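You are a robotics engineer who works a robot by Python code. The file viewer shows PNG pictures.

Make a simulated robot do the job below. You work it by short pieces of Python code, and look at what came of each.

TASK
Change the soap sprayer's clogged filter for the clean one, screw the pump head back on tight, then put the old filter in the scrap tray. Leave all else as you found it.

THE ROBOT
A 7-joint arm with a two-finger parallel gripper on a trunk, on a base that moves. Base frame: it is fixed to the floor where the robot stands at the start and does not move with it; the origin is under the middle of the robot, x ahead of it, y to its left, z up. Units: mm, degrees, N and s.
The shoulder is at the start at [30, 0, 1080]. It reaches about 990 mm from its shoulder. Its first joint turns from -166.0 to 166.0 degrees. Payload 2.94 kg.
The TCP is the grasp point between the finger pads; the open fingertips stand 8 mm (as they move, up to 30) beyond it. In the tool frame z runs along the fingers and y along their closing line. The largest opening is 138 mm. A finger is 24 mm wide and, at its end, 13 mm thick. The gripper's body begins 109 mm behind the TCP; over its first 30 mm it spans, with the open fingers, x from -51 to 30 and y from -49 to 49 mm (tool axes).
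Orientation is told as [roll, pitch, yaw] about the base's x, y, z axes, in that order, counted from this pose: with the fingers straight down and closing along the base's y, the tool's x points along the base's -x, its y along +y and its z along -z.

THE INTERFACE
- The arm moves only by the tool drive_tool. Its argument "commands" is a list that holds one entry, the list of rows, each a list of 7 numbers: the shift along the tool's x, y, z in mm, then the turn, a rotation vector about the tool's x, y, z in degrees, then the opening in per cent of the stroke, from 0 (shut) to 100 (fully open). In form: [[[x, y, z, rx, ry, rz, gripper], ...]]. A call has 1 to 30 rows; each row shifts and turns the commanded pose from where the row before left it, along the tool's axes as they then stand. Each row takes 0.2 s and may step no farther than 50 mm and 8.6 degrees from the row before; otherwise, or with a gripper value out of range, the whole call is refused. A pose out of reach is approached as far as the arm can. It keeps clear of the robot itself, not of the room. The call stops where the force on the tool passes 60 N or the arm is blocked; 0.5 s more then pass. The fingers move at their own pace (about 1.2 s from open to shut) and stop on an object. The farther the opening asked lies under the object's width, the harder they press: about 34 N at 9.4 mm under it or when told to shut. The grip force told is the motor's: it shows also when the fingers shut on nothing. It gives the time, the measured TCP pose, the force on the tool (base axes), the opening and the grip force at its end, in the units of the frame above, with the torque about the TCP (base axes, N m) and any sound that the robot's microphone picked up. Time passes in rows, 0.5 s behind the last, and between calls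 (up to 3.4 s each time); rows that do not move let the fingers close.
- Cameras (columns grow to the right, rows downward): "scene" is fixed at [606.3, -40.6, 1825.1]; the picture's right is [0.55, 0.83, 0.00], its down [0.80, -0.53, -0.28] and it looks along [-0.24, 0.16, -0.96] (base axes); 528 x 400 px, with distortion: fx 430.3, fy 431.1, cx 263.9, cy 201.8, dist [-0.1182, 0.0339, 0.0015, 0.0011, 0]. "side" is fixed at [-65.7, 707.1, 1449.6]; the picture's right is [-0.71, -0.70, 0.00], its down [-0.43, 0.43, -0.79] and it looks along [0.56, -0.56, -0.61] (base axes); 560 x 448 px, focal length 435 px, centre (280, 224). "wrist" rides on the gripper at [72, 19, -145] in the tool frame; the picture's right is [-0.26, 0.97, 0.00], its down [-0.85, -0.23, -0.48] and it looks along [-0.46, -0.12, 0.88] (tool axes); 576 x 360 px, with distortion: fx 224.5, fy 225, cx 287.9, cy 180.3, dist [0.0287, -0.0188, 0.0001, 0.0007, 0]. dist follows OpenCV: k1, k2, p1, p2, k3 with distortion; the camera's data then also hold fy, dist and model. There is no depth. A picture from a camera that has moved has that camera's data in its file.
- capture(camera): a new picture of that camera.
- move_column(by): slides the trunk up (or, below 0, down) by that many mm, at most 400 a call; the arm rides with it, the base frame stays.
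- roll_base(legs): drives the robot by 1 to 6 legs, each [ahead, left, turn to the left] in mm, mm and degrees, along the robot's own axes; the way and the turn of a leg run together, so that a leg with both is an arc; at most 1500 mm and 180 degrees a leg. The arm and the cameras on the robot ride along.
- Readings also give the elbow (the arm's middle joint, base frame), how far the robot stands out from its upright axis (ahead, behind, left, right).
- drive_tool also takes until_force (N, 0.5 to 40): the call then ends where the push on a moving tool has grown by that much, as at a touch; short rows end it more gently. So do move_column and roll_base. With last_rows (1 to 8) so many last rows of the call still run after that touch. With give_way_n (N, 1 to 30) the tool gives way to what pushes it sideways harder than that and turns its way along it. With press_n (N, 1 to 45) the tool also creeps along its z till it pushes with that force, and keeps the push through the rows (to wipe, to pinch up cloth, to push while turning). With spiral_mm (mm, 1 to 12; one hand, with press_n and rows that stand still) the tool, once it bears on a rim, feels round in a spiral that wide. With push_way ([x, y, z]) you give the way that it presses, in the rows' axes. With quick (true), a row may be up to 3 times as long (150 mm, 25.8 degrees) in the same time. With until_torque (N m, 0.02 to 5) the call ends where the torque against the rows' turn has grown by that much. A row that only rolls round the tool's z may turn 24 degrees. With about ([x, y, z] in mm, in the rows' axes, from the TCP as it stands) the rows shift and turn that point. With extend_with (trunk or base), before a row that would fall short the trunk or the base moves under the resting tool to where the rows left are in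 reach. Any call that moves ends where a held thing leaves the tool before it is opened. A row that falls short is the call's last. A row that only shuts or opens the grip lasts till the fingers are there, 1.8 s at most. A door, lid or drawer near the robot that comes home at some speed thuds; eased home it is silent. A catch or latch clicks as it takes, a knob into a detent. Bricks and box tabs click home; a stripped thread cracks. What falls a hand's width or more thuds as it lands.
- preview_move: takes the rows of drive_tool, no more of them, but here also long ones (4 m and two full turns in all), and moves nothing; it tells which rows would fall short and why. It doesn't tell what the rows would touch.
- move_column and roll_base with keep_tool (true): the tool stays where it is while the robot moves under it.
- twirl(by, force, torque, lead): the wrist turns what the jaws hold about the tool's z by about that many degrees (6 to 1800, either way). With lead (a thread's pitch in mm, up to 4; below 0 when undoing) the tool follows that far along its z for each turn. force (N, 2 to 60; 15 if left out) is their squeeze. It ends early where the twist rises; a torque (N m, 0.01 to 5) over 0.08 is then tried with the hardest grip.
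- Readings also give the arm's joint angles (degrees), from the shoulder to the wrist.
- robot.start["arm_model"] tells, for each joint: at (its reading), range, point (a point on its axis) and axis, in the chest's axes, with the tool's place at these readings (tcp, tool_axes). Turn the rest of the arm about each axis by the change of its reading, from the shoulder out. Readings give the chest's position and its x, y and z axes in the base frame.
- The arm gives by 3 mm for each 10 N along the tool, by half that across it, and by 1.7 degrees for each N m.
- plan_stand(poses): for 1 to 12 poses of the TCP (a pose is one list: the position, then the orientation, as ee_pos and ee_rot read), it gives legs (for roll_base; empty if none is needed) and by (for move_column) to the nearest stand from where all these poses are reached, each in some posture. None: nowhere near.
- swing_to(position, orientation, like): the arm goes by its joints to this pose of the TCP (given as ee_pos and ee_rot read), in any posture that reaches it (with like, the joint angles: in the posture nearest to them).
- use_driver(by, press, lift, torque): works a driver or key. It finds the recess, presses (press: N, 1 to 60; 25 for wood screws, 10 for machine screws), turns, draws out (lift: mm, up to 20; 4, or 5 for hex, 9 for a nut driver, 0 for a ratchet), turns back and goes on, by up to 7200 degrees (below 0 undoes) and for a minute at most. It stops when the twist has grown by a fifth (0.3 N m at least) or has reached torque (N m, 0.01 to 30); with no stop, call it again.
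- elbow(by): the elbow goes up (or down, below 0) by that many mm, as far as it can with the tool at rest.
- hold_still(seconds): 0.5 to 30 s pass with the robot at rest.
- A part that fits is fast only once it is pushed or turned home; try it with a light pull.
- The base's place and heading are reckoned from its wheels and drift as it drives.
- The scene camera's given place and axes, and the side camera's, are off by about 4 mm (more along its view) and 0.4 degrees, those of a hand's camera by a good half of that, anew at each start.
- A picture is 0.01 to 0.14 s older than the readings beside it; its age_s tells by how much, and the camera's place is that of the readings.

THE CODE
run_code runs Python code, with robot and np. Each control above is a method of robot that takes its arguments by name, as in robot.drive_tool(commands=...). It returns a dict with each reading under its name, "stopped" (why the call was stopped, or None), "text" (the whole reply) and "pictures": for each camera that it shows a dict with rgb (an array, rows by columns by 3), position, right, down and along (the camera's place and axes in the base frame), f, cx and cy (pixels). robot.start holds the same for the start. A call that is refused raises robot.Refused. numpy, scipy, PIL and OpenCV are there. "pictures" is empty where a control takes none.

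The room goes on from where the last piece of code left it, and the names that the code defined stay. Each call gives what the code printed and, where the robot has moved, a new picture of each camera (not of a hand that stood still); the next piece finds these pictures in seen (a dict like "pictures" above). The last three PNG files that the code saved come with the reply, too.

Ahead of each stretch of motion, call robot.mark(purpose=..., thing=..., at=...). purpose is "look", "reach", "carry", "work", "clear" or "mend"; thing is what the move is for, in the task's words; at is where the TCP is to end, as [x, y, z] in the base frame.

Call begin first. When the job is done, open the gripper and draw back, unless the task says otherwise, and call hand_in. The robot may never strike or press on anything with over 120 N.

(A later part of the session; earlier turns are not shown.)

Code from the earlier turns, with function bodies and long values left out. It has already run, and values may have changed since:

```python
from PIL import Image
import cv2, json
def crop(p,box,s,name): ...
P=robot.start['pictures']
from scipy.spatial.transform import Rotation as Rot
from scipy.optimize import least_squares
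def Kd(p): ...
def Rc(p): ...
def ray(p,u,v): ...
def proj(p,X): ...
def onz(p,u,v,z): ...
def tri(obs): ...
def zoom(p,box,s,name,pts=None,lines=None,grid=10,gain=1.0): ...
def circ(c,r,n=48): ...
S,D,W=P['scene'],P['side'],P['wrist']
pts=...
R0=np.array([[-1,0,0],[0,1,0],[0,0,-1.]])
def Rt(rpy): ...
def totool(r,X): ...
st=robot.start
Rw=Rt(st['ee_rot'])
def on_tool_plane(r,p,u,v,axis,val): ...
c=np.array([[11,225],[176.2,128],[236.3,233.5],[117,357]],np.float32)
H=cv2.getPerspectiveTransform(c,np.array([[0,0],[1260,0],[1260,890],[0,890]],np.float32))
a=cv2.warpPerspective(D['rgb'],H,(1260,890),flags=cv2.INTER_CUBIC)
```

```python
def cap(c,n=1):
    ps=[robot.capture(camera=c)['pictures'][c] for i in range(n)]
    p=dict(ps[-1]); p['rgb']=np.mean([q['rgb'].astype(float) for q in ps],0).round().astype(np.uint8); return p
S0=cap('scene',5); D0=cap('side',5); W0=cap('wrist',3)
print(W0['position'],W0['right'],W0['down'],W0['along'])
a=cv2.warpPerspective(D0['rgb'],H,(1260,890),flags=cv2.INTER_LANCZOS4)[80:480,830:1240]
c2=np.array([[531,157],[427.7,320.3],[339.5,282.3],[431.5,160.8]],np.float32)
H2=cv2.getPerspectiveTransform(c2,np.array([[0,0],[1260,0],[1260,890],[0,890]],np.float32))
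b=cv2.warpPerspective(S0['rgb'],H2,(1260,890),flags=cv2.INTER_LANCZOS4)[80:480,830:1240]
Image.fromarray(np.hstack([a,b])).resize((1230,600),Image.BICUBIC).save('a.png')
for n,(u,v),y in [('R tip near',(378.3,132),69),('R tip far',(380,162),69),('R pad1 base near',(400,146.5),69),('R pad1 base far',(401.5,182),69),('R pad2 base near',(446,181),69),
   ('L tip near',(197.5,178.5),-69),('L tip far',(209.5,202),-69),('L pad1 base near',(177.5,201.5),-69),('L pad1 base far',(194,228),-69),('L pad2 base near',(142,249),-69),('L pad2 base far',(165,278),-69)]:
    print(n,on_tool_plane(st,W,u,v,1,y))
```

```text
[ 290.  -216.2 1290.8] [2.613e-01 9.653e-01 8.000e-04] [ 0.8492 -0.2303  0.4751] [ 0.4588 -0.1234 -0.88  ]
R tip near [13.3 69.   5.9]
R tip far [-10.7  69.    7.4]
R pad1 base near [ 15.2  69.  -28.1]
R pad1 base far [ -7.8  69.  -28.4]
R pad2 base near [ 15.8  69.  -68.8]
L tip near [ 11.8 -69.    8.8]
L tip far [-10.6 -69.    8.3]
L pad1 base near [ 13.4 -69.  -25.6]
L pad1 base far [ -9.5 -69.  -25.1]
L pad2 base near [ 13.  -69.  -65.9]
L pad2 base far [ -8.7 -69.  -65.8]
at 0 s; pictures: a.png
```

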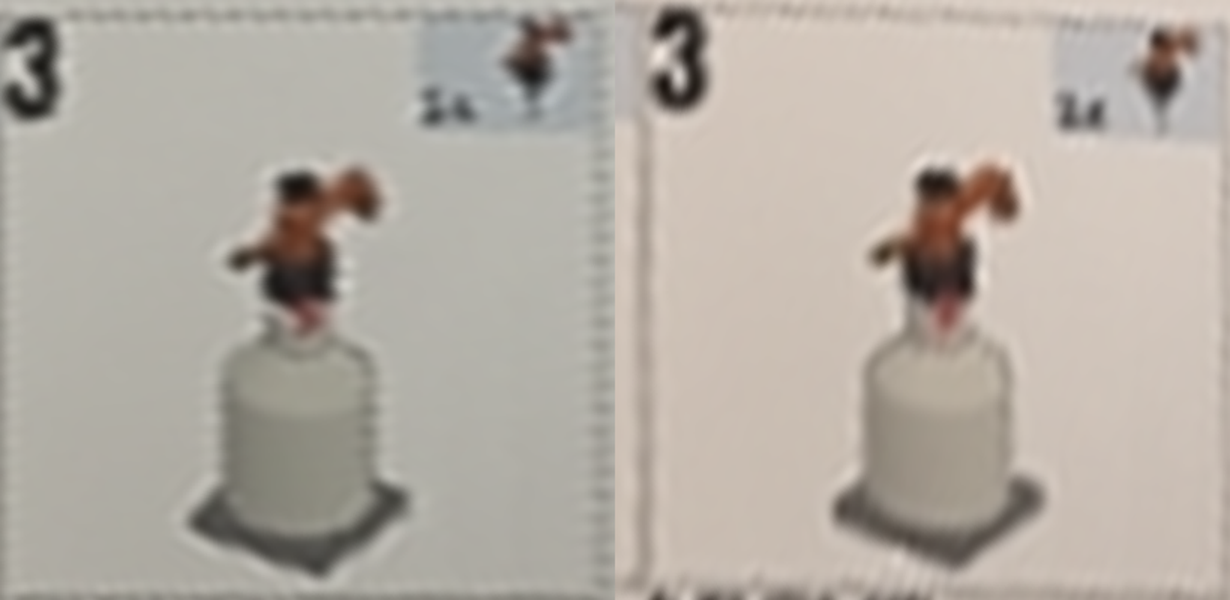

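```python
from scipy.spatial.transform import Slerp
last=robot.start
LOG=[]
def Ryaw(y): return Rt([0,0,y])
def rpy(R): return Rot.from_matrix(R@R0.T).as_euler('xyz',degrees=True)
def rows_from(poses,p0,Ra):
    rows=[];p=np.array(p0,float);R=Ra
    for q,Q,g in poses:
        d=R.T@(np.array(q)-p); w=Rot.from_matrix(R.T@Q).as_rotvec(degrees=True)
        rows.append([*map(float,d),*map(float,w),float(g)]); p=np.array(q,float);R=Q
    return rows
def ease(n,k=0.25):
    # trapezoid speed profile, n steps
    t=(np.arange(n)+.5)/n; v=np.minimum(1,np.minimum(t,1-t)/k+.15) if k>0 else np.ones(n)
    return np.cumsum(v)/v.sum()
def sample(fn,vmax=45,wmax=8.2,k=0.25,nmin=2):
    # fn(s)->(pos,R,grip); resampled evenly by cost, eased at both ends
    ss=np.linspace(0,1,401); ps=[fn(s) for s in ss]
    c=[max(np.linalg.norm(b[0]-a[0])/vmax,np.degrees(Rot.from_matrix(a[1].T@b[1]).magnitude())/wmax,1e-9) for a,b in zip(ps,ps[1:])]
    C=np.r_[0,np.cumsum(c)]
    n=max(nmin,int(np.ceil(C[-1])))
    while np.diff(np.r_[0,ease(n,k)]).max()*C[-1]>1.0: n+=1
    return [fn(float(np.interp(e*C[-1],C,ss))) for e in ease(n,k)]
def bez(pts,s):
    q=[np.array(p,float) for p in pts]
    while len(q)>1: q=[a*(1-s)+b*s for a,b in zip(q,q[1:])]
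    return q[0]
def sstep(s,a,b):
    t=np.clip((s-a)/(b-a),0,1); return t*t*(3-2*t)
def lin(s,a,b): return float(np.clip((s-a)/(b-a),0,1))
def show(r):
    print({k:r[k] for k in('stopped','time_s','ee_pos','ee_rot','ft_force','wrist_torque','opening','grip_force','joint angles') if k in r})
    ex=[l for l in r['text'].split('\n') if not l.startswith(('time_s','ee_','ft_force:','wrist_torque','opening','grip_force','joint angles','elbow','trunk travel','robot x','stands out','chest'))]
    if ex: print('   ',ex)
def cur(): return np.array(last['ee_pos'],float),Rt(last['ee_rot'])
def drive(rows,**kw):
    global last
    last=robot.drive_tool(commands=[rows],**kw); LOG.append(last); show(last); return last
def go(poses,start=None,**kw):
    p,R=start if start is not None else cur()
    return drive(rows_from(poses,p,R),**kw)
def prev(poses,start=None):
    p,R=start if start is not None else cur()
    r=robot.preview_move(commands=[rows_from(poses,p,R)]); print(r['text']); return r
p0,Ra=cur()
tgt=np.array([502,110,1095.])
fn=lambda s:(bez([p0,[440,-60,1150],[502,110,1160],tgt],s),Ryaw(-148*s),100-38*sstep(s,.1,.7))
A=sample(fn); print(len(A))
prev(A)
prev(A[1::2]+[(np.array([502,110,968.]),Ryaw(y),62) for y in (-148,-100,-50,0,50,100,150,170,180,190)])
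```

```text
23
every row is in reach
every row is in reach
at 0 s; pictures: scene, wrist, side
```

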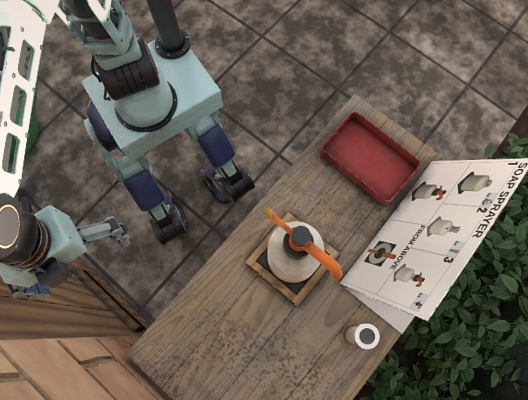

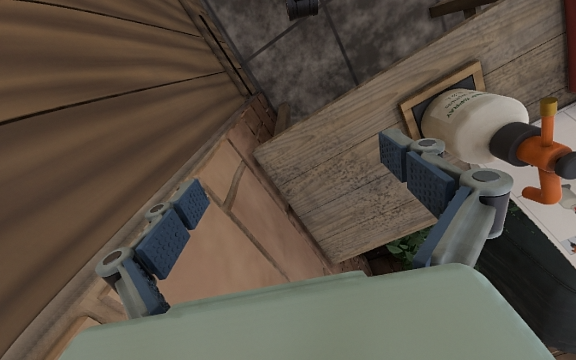

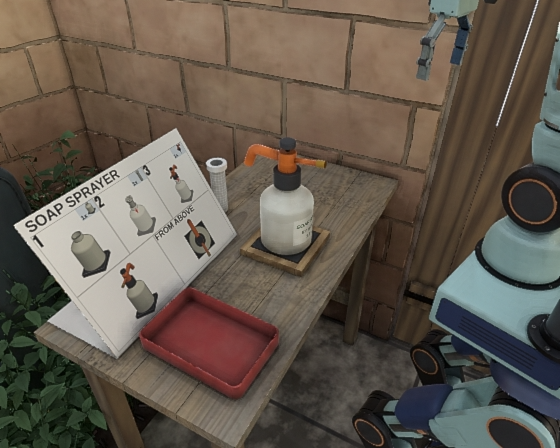

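```python
robot.mark(purpose='reach',thing='pump head',at=[502,110,968])
tgt=np.array([501,109,1075.])
fn=lambda s:(bez([p0,[440,-60,1150],[501,109,1160],tgt],s),Ryaw(-148*s),100-38*sstep(s,.1,.7))
r=go(sample(fn))
print(r['text']); print(r['pictures'].keys())
```

```text
{'stopped': None, 'time_s': 5.0, 'ee_pos': [498.8, 110.3, 1074.5], 'ee_rot': [-0.1, 0.1, -148.1], 'ft_force': [0.3, -0.1, 0.1], 'wrist_torque': [0.0, 0.0, 0.02], 'opening': 86.1, 'grip_force': 0.1, 'joint angles': [-23.9, 17.2, -13.6, 89.7, 4.3, 73.5, 157.6]}
    ["joints allow a turn about the tool's z of: [20.0, -360.0]"]
time_s: 5.0
ee_pos: [498.8, 110.3, 1074.5]
ee_rot: [-0.1, 0.1, -148.1]
ft_force: [0.3, -0.1, 0.1]
wrist_torque: [0.0, 0.0, 0.02]
opening: 86.1
grip_force: 0.1
joint angles: [-23.9, 17.2, -13.6, 89.7, 4.3, 73.5, 157.6]
elbow: [160.4, 50.5, 1412.6]
joints allow a turn about the tool's z of: [20.0, -360.0]
trunk travel left (down, up): [-300.0, 154.0]
robot x, y, heading: [-0.6, -0.2, -0.1]
stands out: [593.0, 283.0, 283.0, 283.0]
chest position: [1.1, -0.1, 1078.9]
chest axes: [[1.0, 0.0, 0.0001], [0.0, 1.0, 0.0], [-0.0001, 0.0, 1.0]]
dict_keys([])
at 5 s; pictures: scene, wrist, side
```

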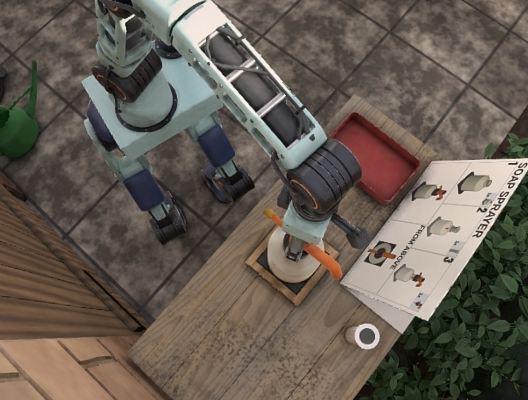

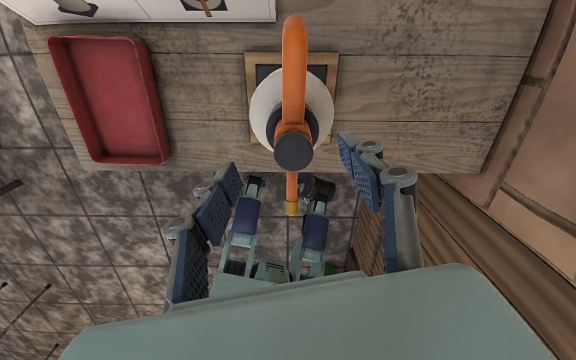

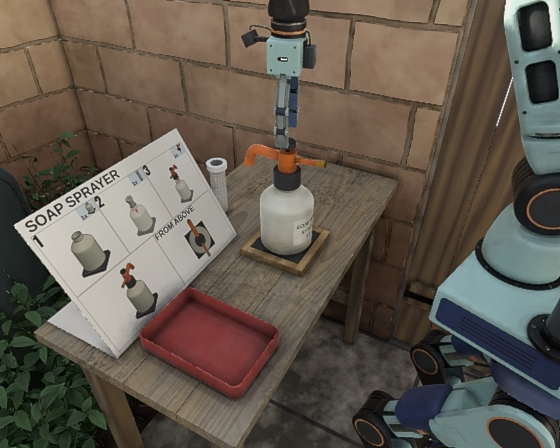

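```python
W1=cap('wrist',4); S1=cap('scene',3); D1=cap('side',3); r1=last
print(totool(r1,W1['position']), Rc(W1)@Rt(r1['ee_rot']))
zoom(W1,(235,5,355,225),5.5,'a.png',gain=1.3)
zoom(W1,(160,115,430,310),4.4,'b.png',gain=1.3)
zoom(D1,(235,15,335,200),6.5,'c.png',gain=1.3)
```

```text
[  71.62873971   18.49112032 -146.80770456] [[-2.58985572e-01  9.65807630e-01 -7.37665999e-04]
 [-8.48741043e-01 -2.27986364e-01 -4.76984874e-01]
 [-4.60944507e-01 -1.22934370e-01  8.78912738e-01]]
at 5 s; pictures: a.png, b.png, c.png
```

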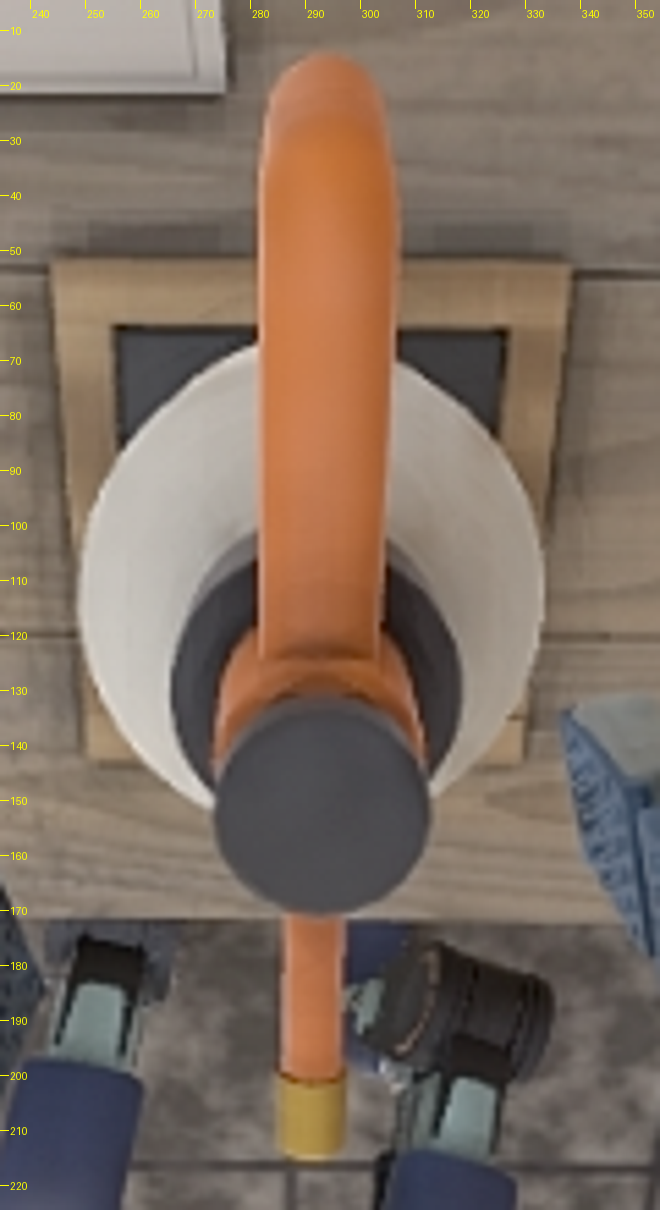

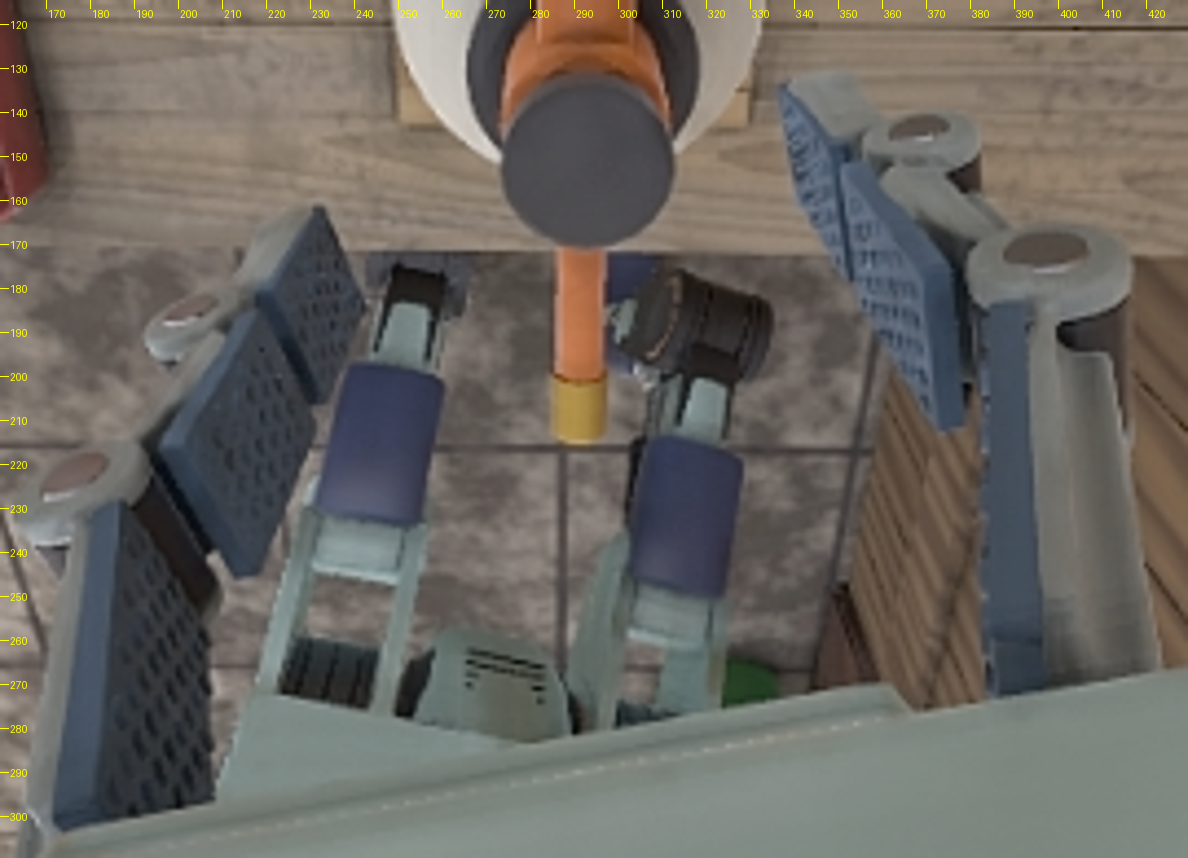

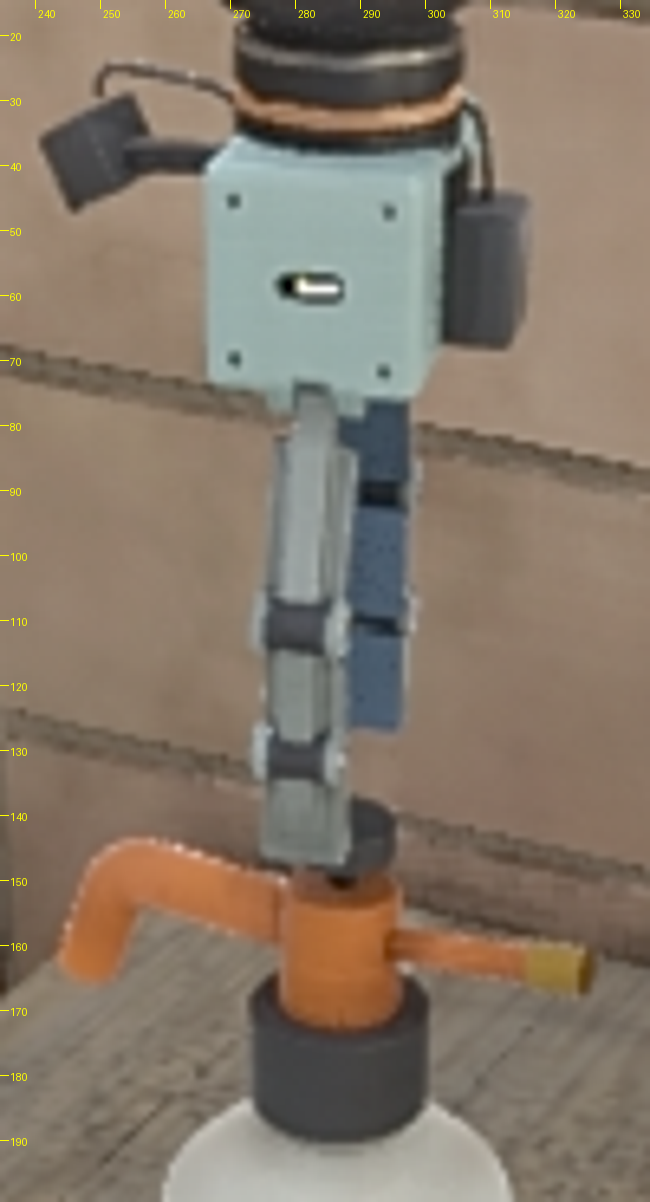

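```python
for n,(u,v),y in [('R tip near',(336.8,134.2),43),('R pad1 base near',(348,148),43),('R pad2 base near',(371.5,175),43),('R pad2 base far',(373,211),43),
   ('L tip near',(233,161.5),-43),('L tip far',(242.8,184),-43),('L pad1 base near',(220.5,180),-43),('L pad1 base far',(233.5,205),-43),('L pad2 base near',(200,216.5),-43),('L pad2 base far',(217.5,244.5),-43)]:
    print(n,on_tool_plane(r1,W1,u,v,1,y), on_tool_plane(r1,W1,u,v,0,11.5 if 'near' in n else -11.5))
zoom(W1,(10,0,290,190),4,'a.png',gain=1.2,grid=20)
zoom(W1,(400,0,576,200),4,'b.png',gain=1.2,grid=20)
def adj(p,dx,toolR=None):
    q=dict(p); d=np.array(dx[:3]); w=np.array(dx[3:])
    if toolR is not None: d=toolR@d; w=toolR@w
    q['position']=np.array(p['position'])+d
    M=Rot.from_rotvec(w,degrees=True).as_matrix()
    U,_,Vt=np.linalg.svd(Rc(p)); B=U@Vt
    q['right'],q['down'],q['along']=M@B[0],M@B[1],M@B[2]; return q
cams={'S':(S,None),'D':(D,None),'W0':(W,Rt(st['ee_rot'])),'W1':(W1,Rt(r1['ee_rot']))}
OBS={
'knob':{'S':(300.6,234.5),'D':(287.2,141.2),'W1':(293.1,153.0)},
'brass':{'S':(267.8,212.3),'D':(320,163.3),'W0':(548,106.5),'W1':(290.9,207.5)},
'filter':{'S':(366.8,335.6),'D':(216.2,162.2)},
'fA':{'S':(288,211.3),'D':(301.3,271.3),'W0':(479,60.3),'W1':(250.3,142.5)},
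'fB':{'S':(338.7,252.7),'D':(239.3,248.8),'W1':(243.8,51.5)},
'fC':{'S':(296.3,305),'W1':(338.3,52.3)},
'fD':{'S':(244.5,261.3),'D':(329.5,231.3),'W0':(399.5,104.5),'W1':(329.5,143.2)},
'iD':{'S':(256,260.3),'D':(320,232.5),'W0':(411,107.5)},
'iA':{'D':(297,263),'W0':(472,73.8)},
'iB':{'D':(250,245.5),'W1':(255,63.5)},
'iC':{'S':(296.2,294),'W1':(326.8,64.3)},
'card1':{'S':(339.5,282.3),'D':(236.3,233.5),'W1':(275.3,21)},
'card2':{'S':(431.5,160.8),'D':(117,357)},
'card3':{'S':(427.7,320.3),'D':(176.2,128)},
'tab':{'S':(127,355),'W0':(253.5,150),'D':(398,179.5)},
}
def BA(OBS,cams,extra=None):
    names=list(OBS); X0=[tri([(cams[c][0],*uv) for c,uv in OBS[n].items()])[0] for n in names]
    wn=[c for c in cams if c[0]=='W']
    def getc(x):
        C={'S':adj(cams['S'][0],x[:6]),'D':adj(cams['D'][0],x[6:12])}
        for i,c in enumerate(wn):
            C[c]=adj(adj(cams[c][0],x[12:18],cams[c][1]),x[18+6*i:24+6*i])
        return C
    k=18+6*len(wn)
    def res(x):
        C=getc(x); X=x[k:].reshape(-1,3); e=[]
        for n,Xi in zip(names,X):
            for c,uv in OBS[n].items(): e+=list((proj(C[c],Xi)[0]-uv)/.5)
        e+=list(x[:12]/np.array([4,4,4,.3,.3,.3]*2))+list(x[12:18]/np.array([1.7,1.7,1.7,.2,.2,.2]))+list(x[18:k]/np.array([.5,.5,.5,.07,.07,.07]*len(wn)))
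        if extra: e+=list(extra(C,dict(zip(names,X))))
        return np.array(e)
    s=least_squares(res,np.r_[np.zeros(k),np.ravel(X0)],loss='soft_l1')
    C=getc(s.x); X=dict(zip(names,s.x[k:].reshape(-1,3)))
    print('offs',s.x[:18].round(2).reshape(3,6))
    for n in names: print(n,X[n].round(1),{c:(proj(C[c],X[n])[0]-uv).round(1).tolist() for c,uv in OBS[n].items()})
    return C,X,s.x
def ex(C,X):
    f=[X[n] for n in('fA','fB','fC','fD')]; m=np.mean(f,0)
    return [(p[2]-m[2])/.3 for p in f]+list((m[:2]-X['knob'][:2])/1.)
C,X,xs=BA(OBS,cams,ex)
```

```text
R tip near [ 8.5 43.  32.5] [11.5 41.8 24. ]
R pad1 base near [11.8 43.  -8.2] [11.5 43.1 -7.4]
R pad2 base near [ 16.9  43.  -56.1] [ 11.5  45.4 -47.2]
R pad2 base far [ -6.9  43.  -52. ] [-11.5  44.4 -46.4]
L tip near [ 12.5 -43.   19.5] [ 11.5 -44.   22.2]
L tip far [ -9.5 -43.   20.3] [-11.5 -44.5  24.4]
L pad1 base near [ 14.6 -43.  -15.5] [ 11.5 -46.3  -8.4]
L pad1 base far [ -7.5 -43.  -13.6] [-11.5 -46.1  -6.9]
L pad2 base near [ 14.8 -43.  -54.8] [ 11.5 -46.5 -49.5]
L pad2 base far [ -6.4 -43.  -53.4] [-11.5 -47.  -47.3]
offs [[-2.23 -1.8  -7.57 -0.27  0.03 -0.36]
 [-6.74 -0.99  2.32  0.04  0.09 -0.05]
 [ 0.59  1.53 -0.28  0.02 -0.14 -0.06]]
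knob [ 500.5  105.1 1033.5] {'S': [0.1, -0.1], 'D': [-0.2, 0.2], 'W1': [0.0, 0.2]}
brass [ 424.3   82.9 1003. ] {'S': [-0.0, -0.1], 'D': [0.7, -0.2], 'W0': [0.2, -0.2], 'W1': [0.2, -1.0]}
filter [734.5 122.  897.7] {'S': [0.0, 0.0], 'D': [0.0, 0.0]}
fA [397.6 162.  766.2] {'S': [-0.6, -0.1], 'D': [-0.3, 0.0], 'W0': [-0.0, -0.0], 'W1': [0.0, -0.2]}
fB [556.  208.1 766.1] {'S': [0.5, -0.0], 'D': [0.3, -0.2], 'W1': [0.0, 0.0]}
fC [602.4  49.  766.2] {'S': [0.9, 0.4], 'W1': [0.1, 0.4]}
fD [444.4   2.3 766.2] {'S': [0.2, 0.3], 'D': [0.5, -0.1], 'W0': [-0.2, 0.0], 'W1': [-0.4, -0.1]}
iD [457.3  26.5 768.2] {'S': [-0.2, 0.1], 'D': [-0.1, 0.0], 'W0': [0.1, -0.0]}
iA [420.8 149.8 768.2] {'D': [0.2, 0.2], 'W0': [0.1, 0.2]}
iB [543.9 184.9 769.3] {'D': [0.1, 0.0], 'W1': [-0.0, -0.0]}
iC [579.6  62.2 769.9] {'S': [0.2, 0.2], 'W1': [-0.0, 0.1]}
card1 [615.1 167.7 756.5] {'S': [0.0, -0.0], 'D': [0.2, 0.0], 'W1': [-0.0, -0.1]}
card2 [496.2 567.7 753.3] {'S': [-0.2, 0.0], 'D': [-0.1, -0.0]}
card3 [ 760.5  210.  1013.3] {'S': [-0.6, -0.0], 'D': [-1.2, -0.1]}
tab [ 471.  -355.2  750. ] {'S': [-0.1, -1.6], 'W0': [-0.4, 2.0], 'D': [-0.5, 0.3]}
at 5 s; pictures: a.png, b.png
```

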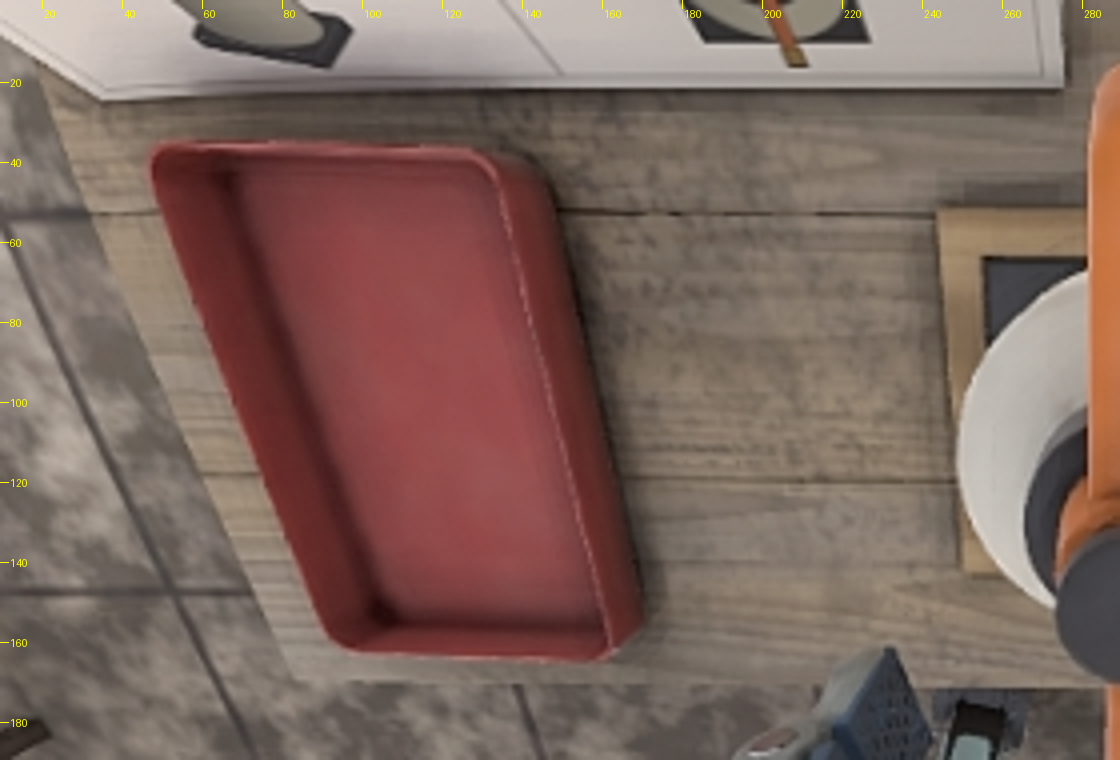

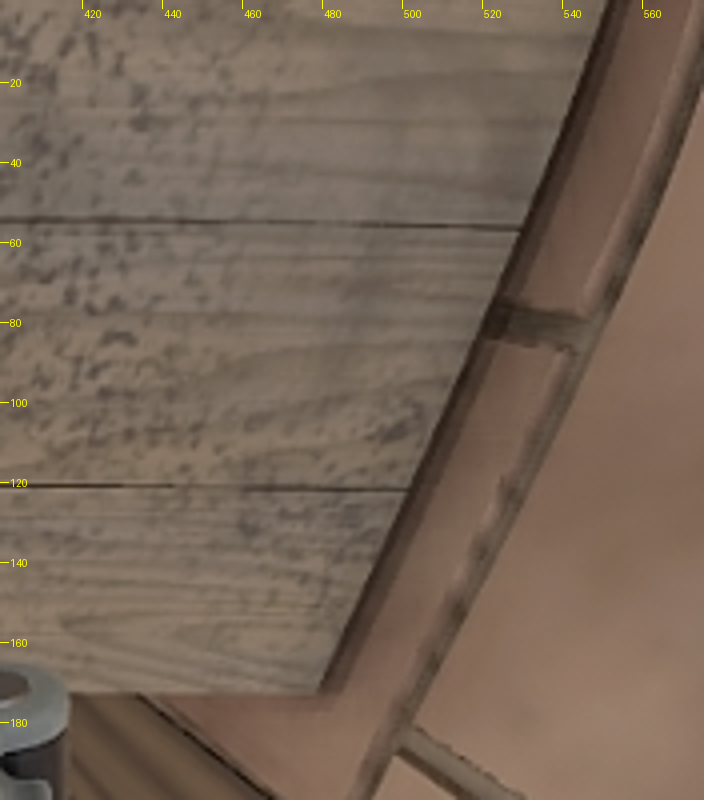

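```python
OBS['tab']['W1']=(479.5,172.3); OBS['tab'].pop('W0'); OBS['card2']['W1']=(35,24.3)
C,X,xs=BA(OBS,cams,ex)
ax=X['knob'][:2]
def cl(p,spec,a=None):
    a=ax if a is None else a
    return [proj(p,circ([a[0],a[1],z],r)).tolist() for z,r in spec]
spec=[(1033.5,17),(1022,17),(1014,20),(970,29.5),(930,29.5),(890,60),(768,60)]
Dc=dict(C['D']);Dc['rgb']=D0['rgb']
zoom(Dc,(235,130,335,230),10,'a.png',lines=cl(Dc,spec),gain=1.4)
zoom(C['W1'],(235,55,355,185),8,'b.png',lines=cl(C['W1'],spec),gain=1.4)
zoom(C['W0'],(440,80,576,200),8,'c.png',lines=cl(C['W0'],spec),gain=1.4)
```

```text
offs [[-0.7  -1.12 -3.47 -0.36  0.06 -0.17]
 [-8.79 -0.59  1.64 -0.11  0.04  0.07]
 [ 0.19  2.24 -0.2   0.03 -0.08  0.03]]
knob [ 500.9  104.7 1034.3] {'S': [0.0, 0.0], 'D': [-0.2, 0.2], 'W1': [-0.0, 0.2]}
brass [ 424.5   82.3 1003.6] {'S': [0.1, -0.0], 'D': [0.8, -0.1], 'W0': [0.3, -0.2], 'W1': [0.3, -0.7]}
filter [735.4 122.1 898.6] {'S': [-0.0, -0.0], 'D': [-0.0, -0.0]}
fA [397.9 161.6 766.9] {'S': [-0.3, -0.0], 'D': [-0.4, 0.0], 'W0': [-0.1, -0.0], 'W1': [0.0, 0.0]}
fB [556.3 207.6 766.9] {'S': [0.5, 0.1], 'D': [0.3, -0.3], 'W1': [-0.1, 0.1]}
fC [602.7  48.5 766.9] {'S': [0.8, 0.2], 'W1': [0.1, 0.3]}
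fD [444.7   1.9 766.9] {'S': [0.5, 0.1], 'D': [0.4, 0.1], 'W0': [-0.3, 0.2], 'W1': [-0.3, 0.0]}
iD [457.4  25.9 769.4] {'S': [-0.1, -0.1], 'D': [-0.0, 0.1], 'W0': [-0.0, 0.2]}
iA [420.9 149.2 769.1] {'D': [0.2, 0.1], 'W0': [0.1, 0.2]}
iB [544.4 184.4 769.7] {'D': [0.0, 0.0], 'W1': [-0.0, -0.0]}
iC [580.   61.6 769.2] {'S': [0.1, 0.1], 'W1': [-0.0, 0.1]}
card1 [615.4 167.2 757.2] {'S': [-0.0, 0.0], 'D': [0.3, 0.0], 'W1': [-0.1, -0.1]}
card2 [494.5 567.6 754.1] {'S': [-0.3, -0.1], 'D': [-0.1, 0.0], 'W1': [-0.0, -0.1]}
card3 [ 761.4  210.8 1014.1] {'S': [-0.6, -0.0], 'D': [-1.4, -0.1]}
tab [ 474.7 -360.4  750.2] {'S': [-0.5, -0.2], 'D': [-0.6, 0.0], 'W1': [0.0, -0.1]}
at 5 s; pictures: a.png, b.png, c.png
```

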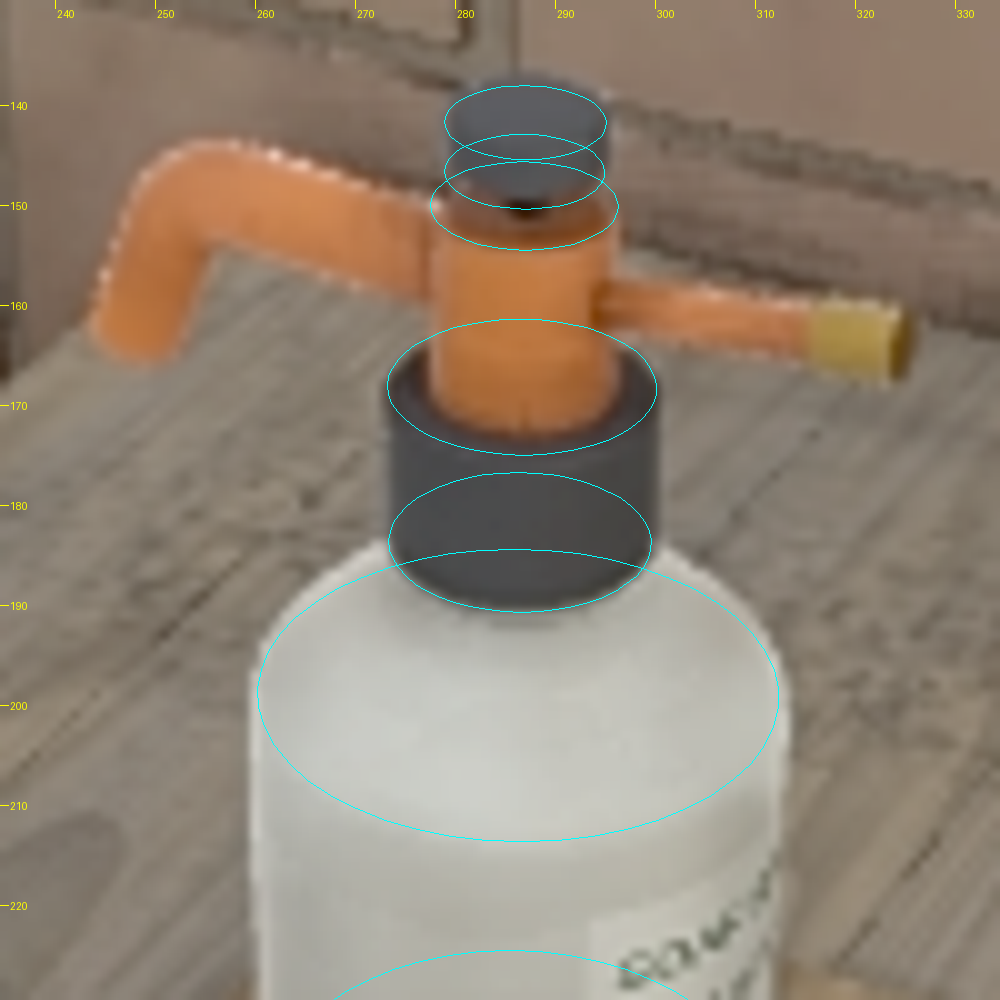

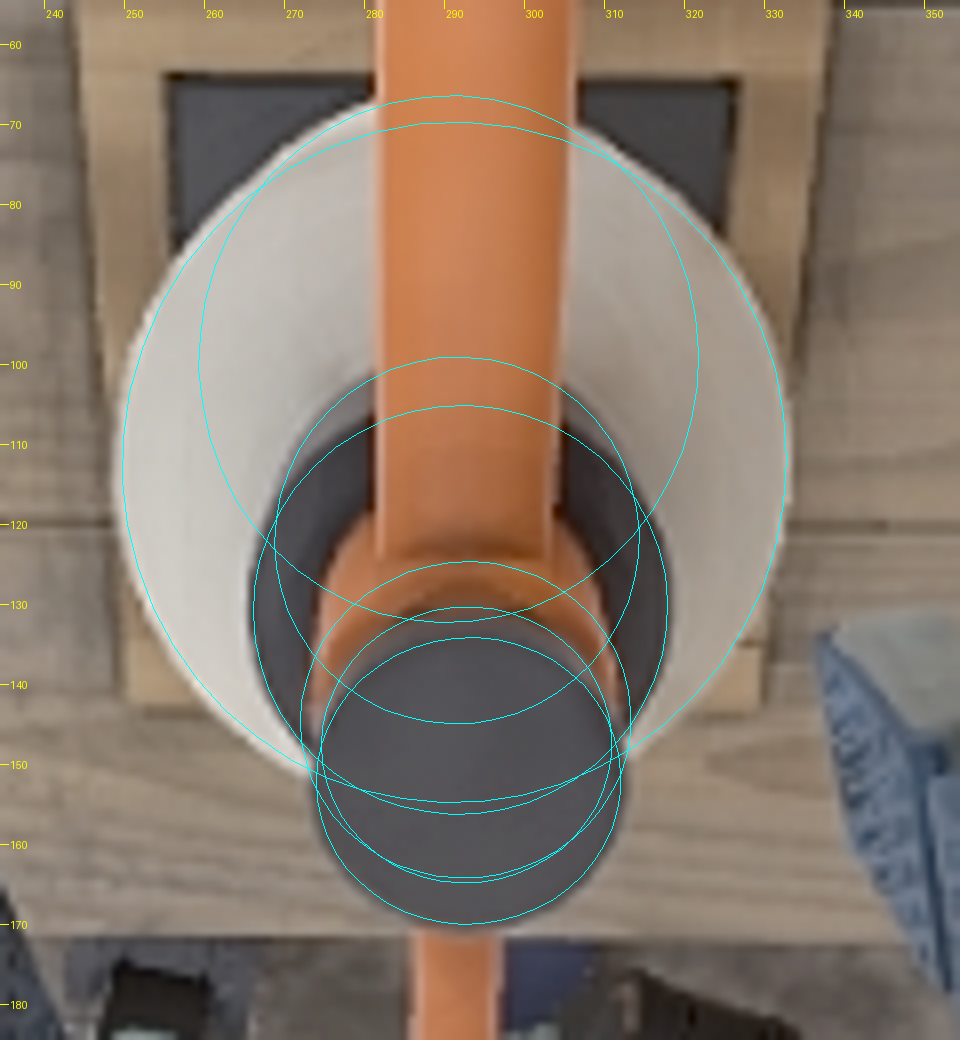

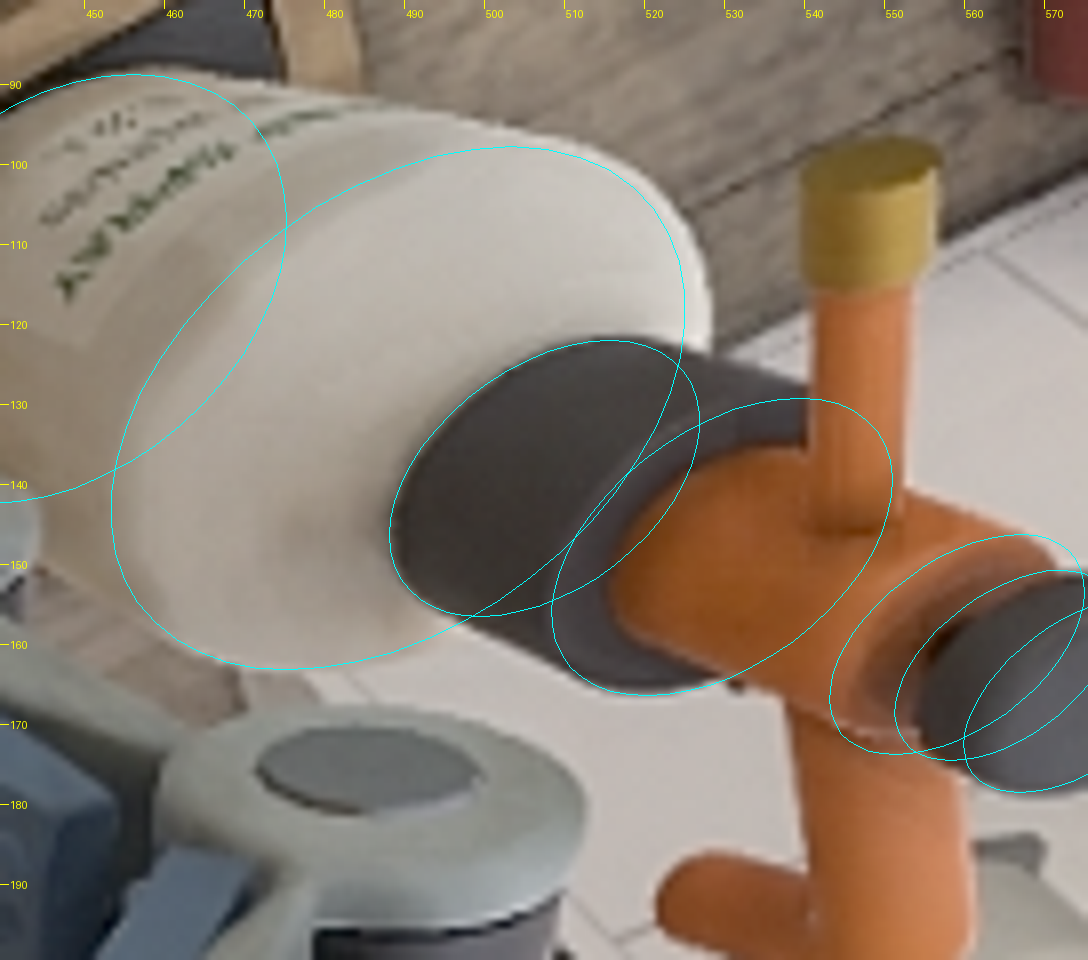

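```python
AX=np.array([500.7,104.9])
def camtcp(p=None,r=None):
    p=p or cap('wrist'); r=r or last
    return np.array(p['position'])-Rt(r['ee_rot'])@np.array([72.2,19.2,-145])
p0,Ra=cur(); p0[:2]=(498.5,110.4)
tgt=np.array([*AX,964.])
fn=lambda s:(bez([p0,[*AX,1050],[*AX,1010],tgt],s),Ryaw(-148.1-10*sstep(s,0,.7)),62-6*s)
r=go(sample(fn,vmax=25),start=(p0,Ra))
W2=cap('wrist',3); r2=last; print(camtcp(W2))
W2c=adj(W2,xs[12:18],Rt(r2['ee_rot']))
zoom(W2c,(180,90,420,320),5,'a.png',lines=cl(W2c,[(1034,17.5),(970,30),(930,30)],AX),gain=1.4)
zoom(cap('side',3),(235,100,335,230),8,'b.png',gain=1.3)
```

```text
{'stopped': None, 'time_s': 6.6, 'ee_pos': [504.8, 103.2, 965.9], 'ee_rot': [0.0, -0.1, -157.9], 'ft_force': [0.3, -0.4, 0.5], 'wrist_torque': [0.0, 0.03, 0.0], 'opening': 78.3, 'grip_force': 0.1, 'joint angles': [-24.1, 23.7, -14.8, 99.5, 6.9, 57.7, 164.8]}
    ["joints allow a turn about the tool's z of: [10.0, -360.0]"]
[502.24674986 104.83078723 967.52623356]
at 7 s; pictures: scene, wrist, side, a.png, b.png
```

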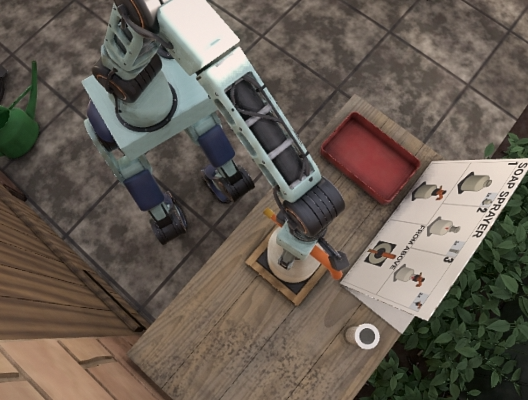

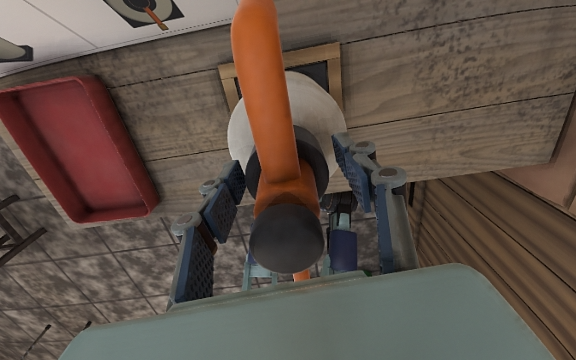

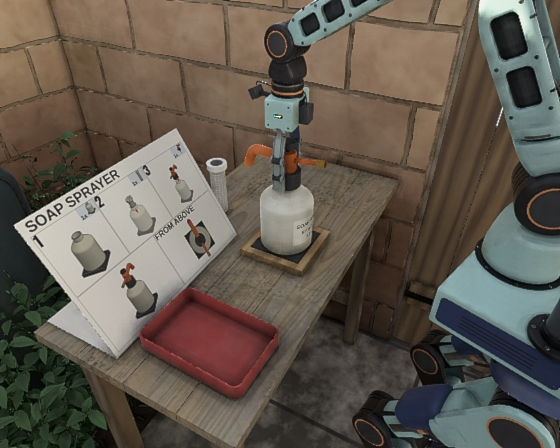

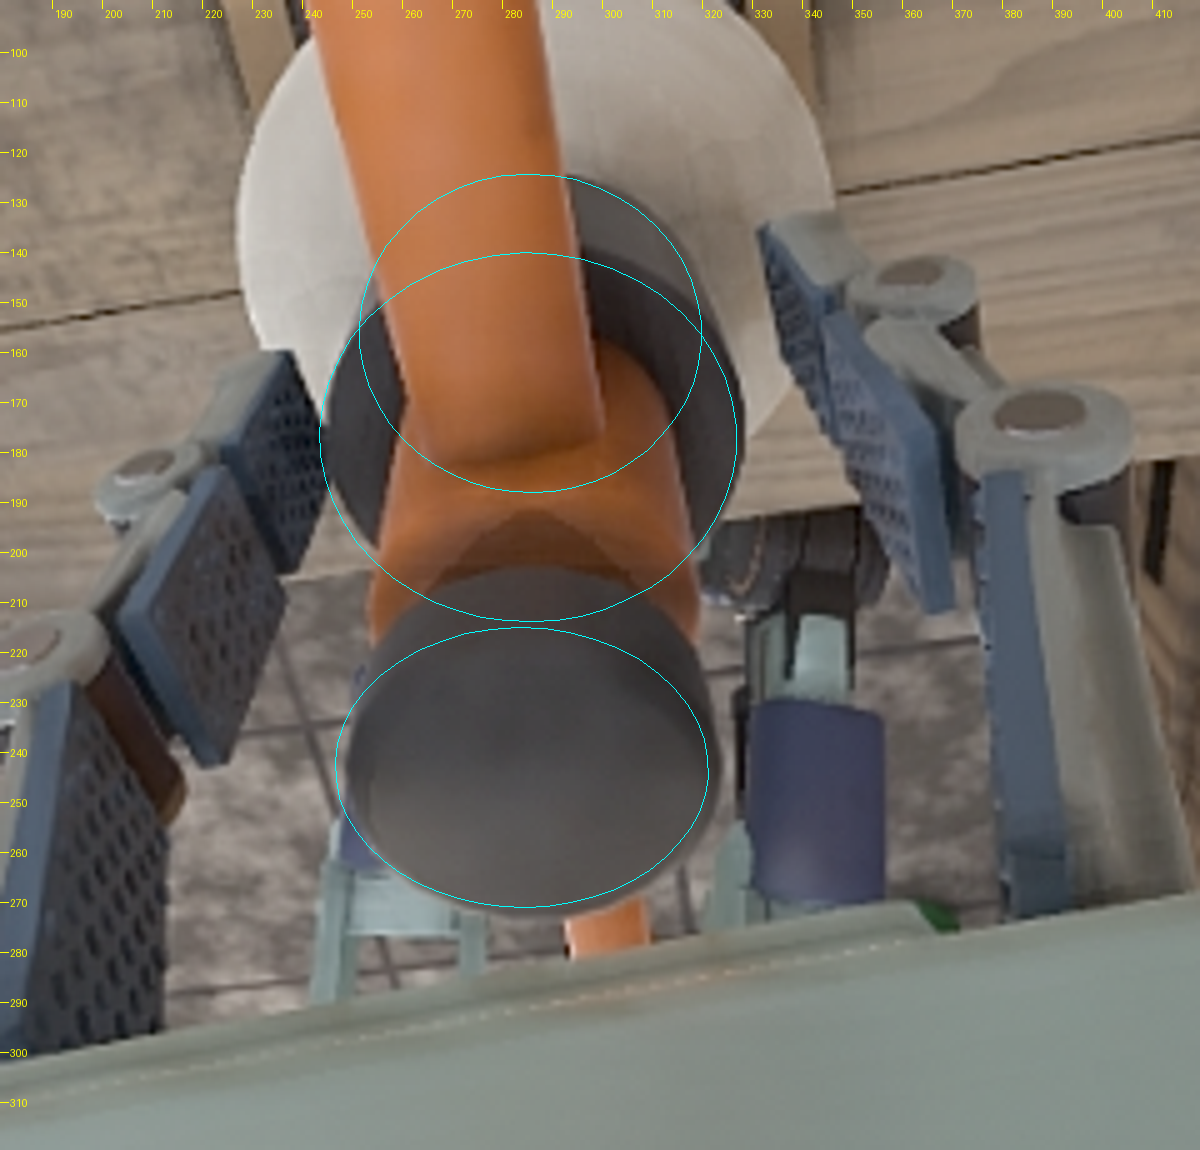

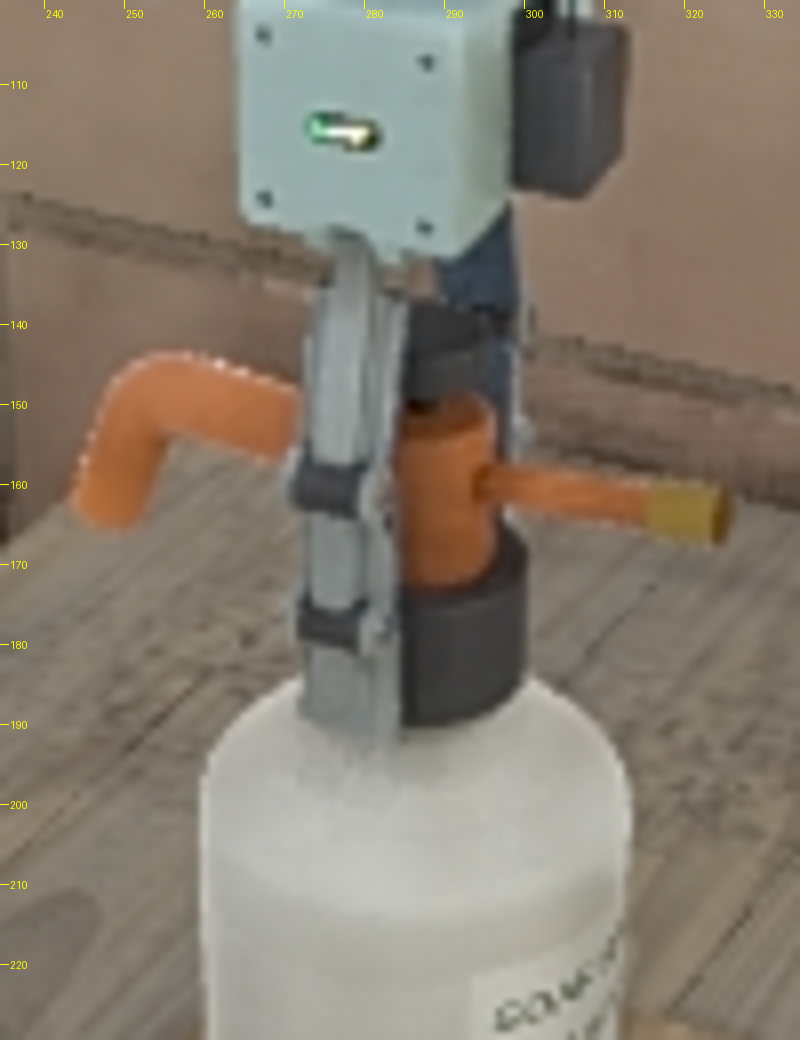

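```python
c=robot.capture(camera='side'); print({k:c[k] for k in c if k not in('pictures','text')})
D2=cap('side',5)
def fk(r):
    m=robot.start['arm_model']; q=np.array(r['joint angles'])-np.array(m['at'])
    T=np.eye(4)
    for a,p,dq in zip(m['axis'],m['point'],q):
        a=np.array(a);a=a/np.linalg.norm(a);R=Rot.from_rotvec(a*dq,degrees=True).as_matrix(); M=np.eye(4);M[:3,:3]=R;M[:3,3]=np.array(p)-R@np.array(p); T=T@M
    Cc=np.array(r['chest axes']).T
    pos=Cc@(T@np.r_[m['tcp'],1])[:3]+r['chest position']; R=Cc@T[:3,:3]@np.array(m['tool_axes']).T
    return pos,R
for r_,w_ in((st,W),(r1,W1),(r2,W2)):
    print(r_['ee_pos'],fk(r_)[0].round(1),camtcp(w_,r_).round(1),rpy(fk(r_)[1]).round(2),r_['ee_rot'])
Dc=adj(D2,xs[6:12]); t=camtcp(W2)
L=cl(Dc,[(t[2]+h,r_) for h,r_ in((185,35),(200,35))],t[:2])+cl(Dc,[(970,30),(930,30)],AX)
zoom(Dc,(245,60,330,200),8,'a.png',lines=L,gain=1.3)
Dd=adj(D1,xs[6:12]); t1=camtcp(W1,r1)
zoom(Dd,(245,0,330,140),8,'b.png',lines=cl(Dd,[(t1[2]+h,r_) for h,r_ in((185,35),(200,35))],t1[:2]),gain=1.3)
```

```text
{'stopped': None, 'taken': ''}
[362.8, -236.6, 1144.1] [ 363.4 -236.7 1144.1] [ 361.9 -235.7 1145.7] [-0.05 -0.07 -0.01] [-0.1, 0.1, 0.0]
[498.8, 110.3, 1074.5] [ 501.1  110.  1074.9] [ 497.9  110.6 1076.3] [-8.0000e-02  1.5000e-01 -1.4793e+02] [-0.1, 0.1, -148.1]
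[504.8, 103.2, 965.9] [505.9 104.1 964.8] [502.2 104.8 967.5] [ 7.00e-02 -2.00e-02 -1.58e+02] [0.0, -0.1, -157.9]
at 7 s; pictures: a.png, b.png
```

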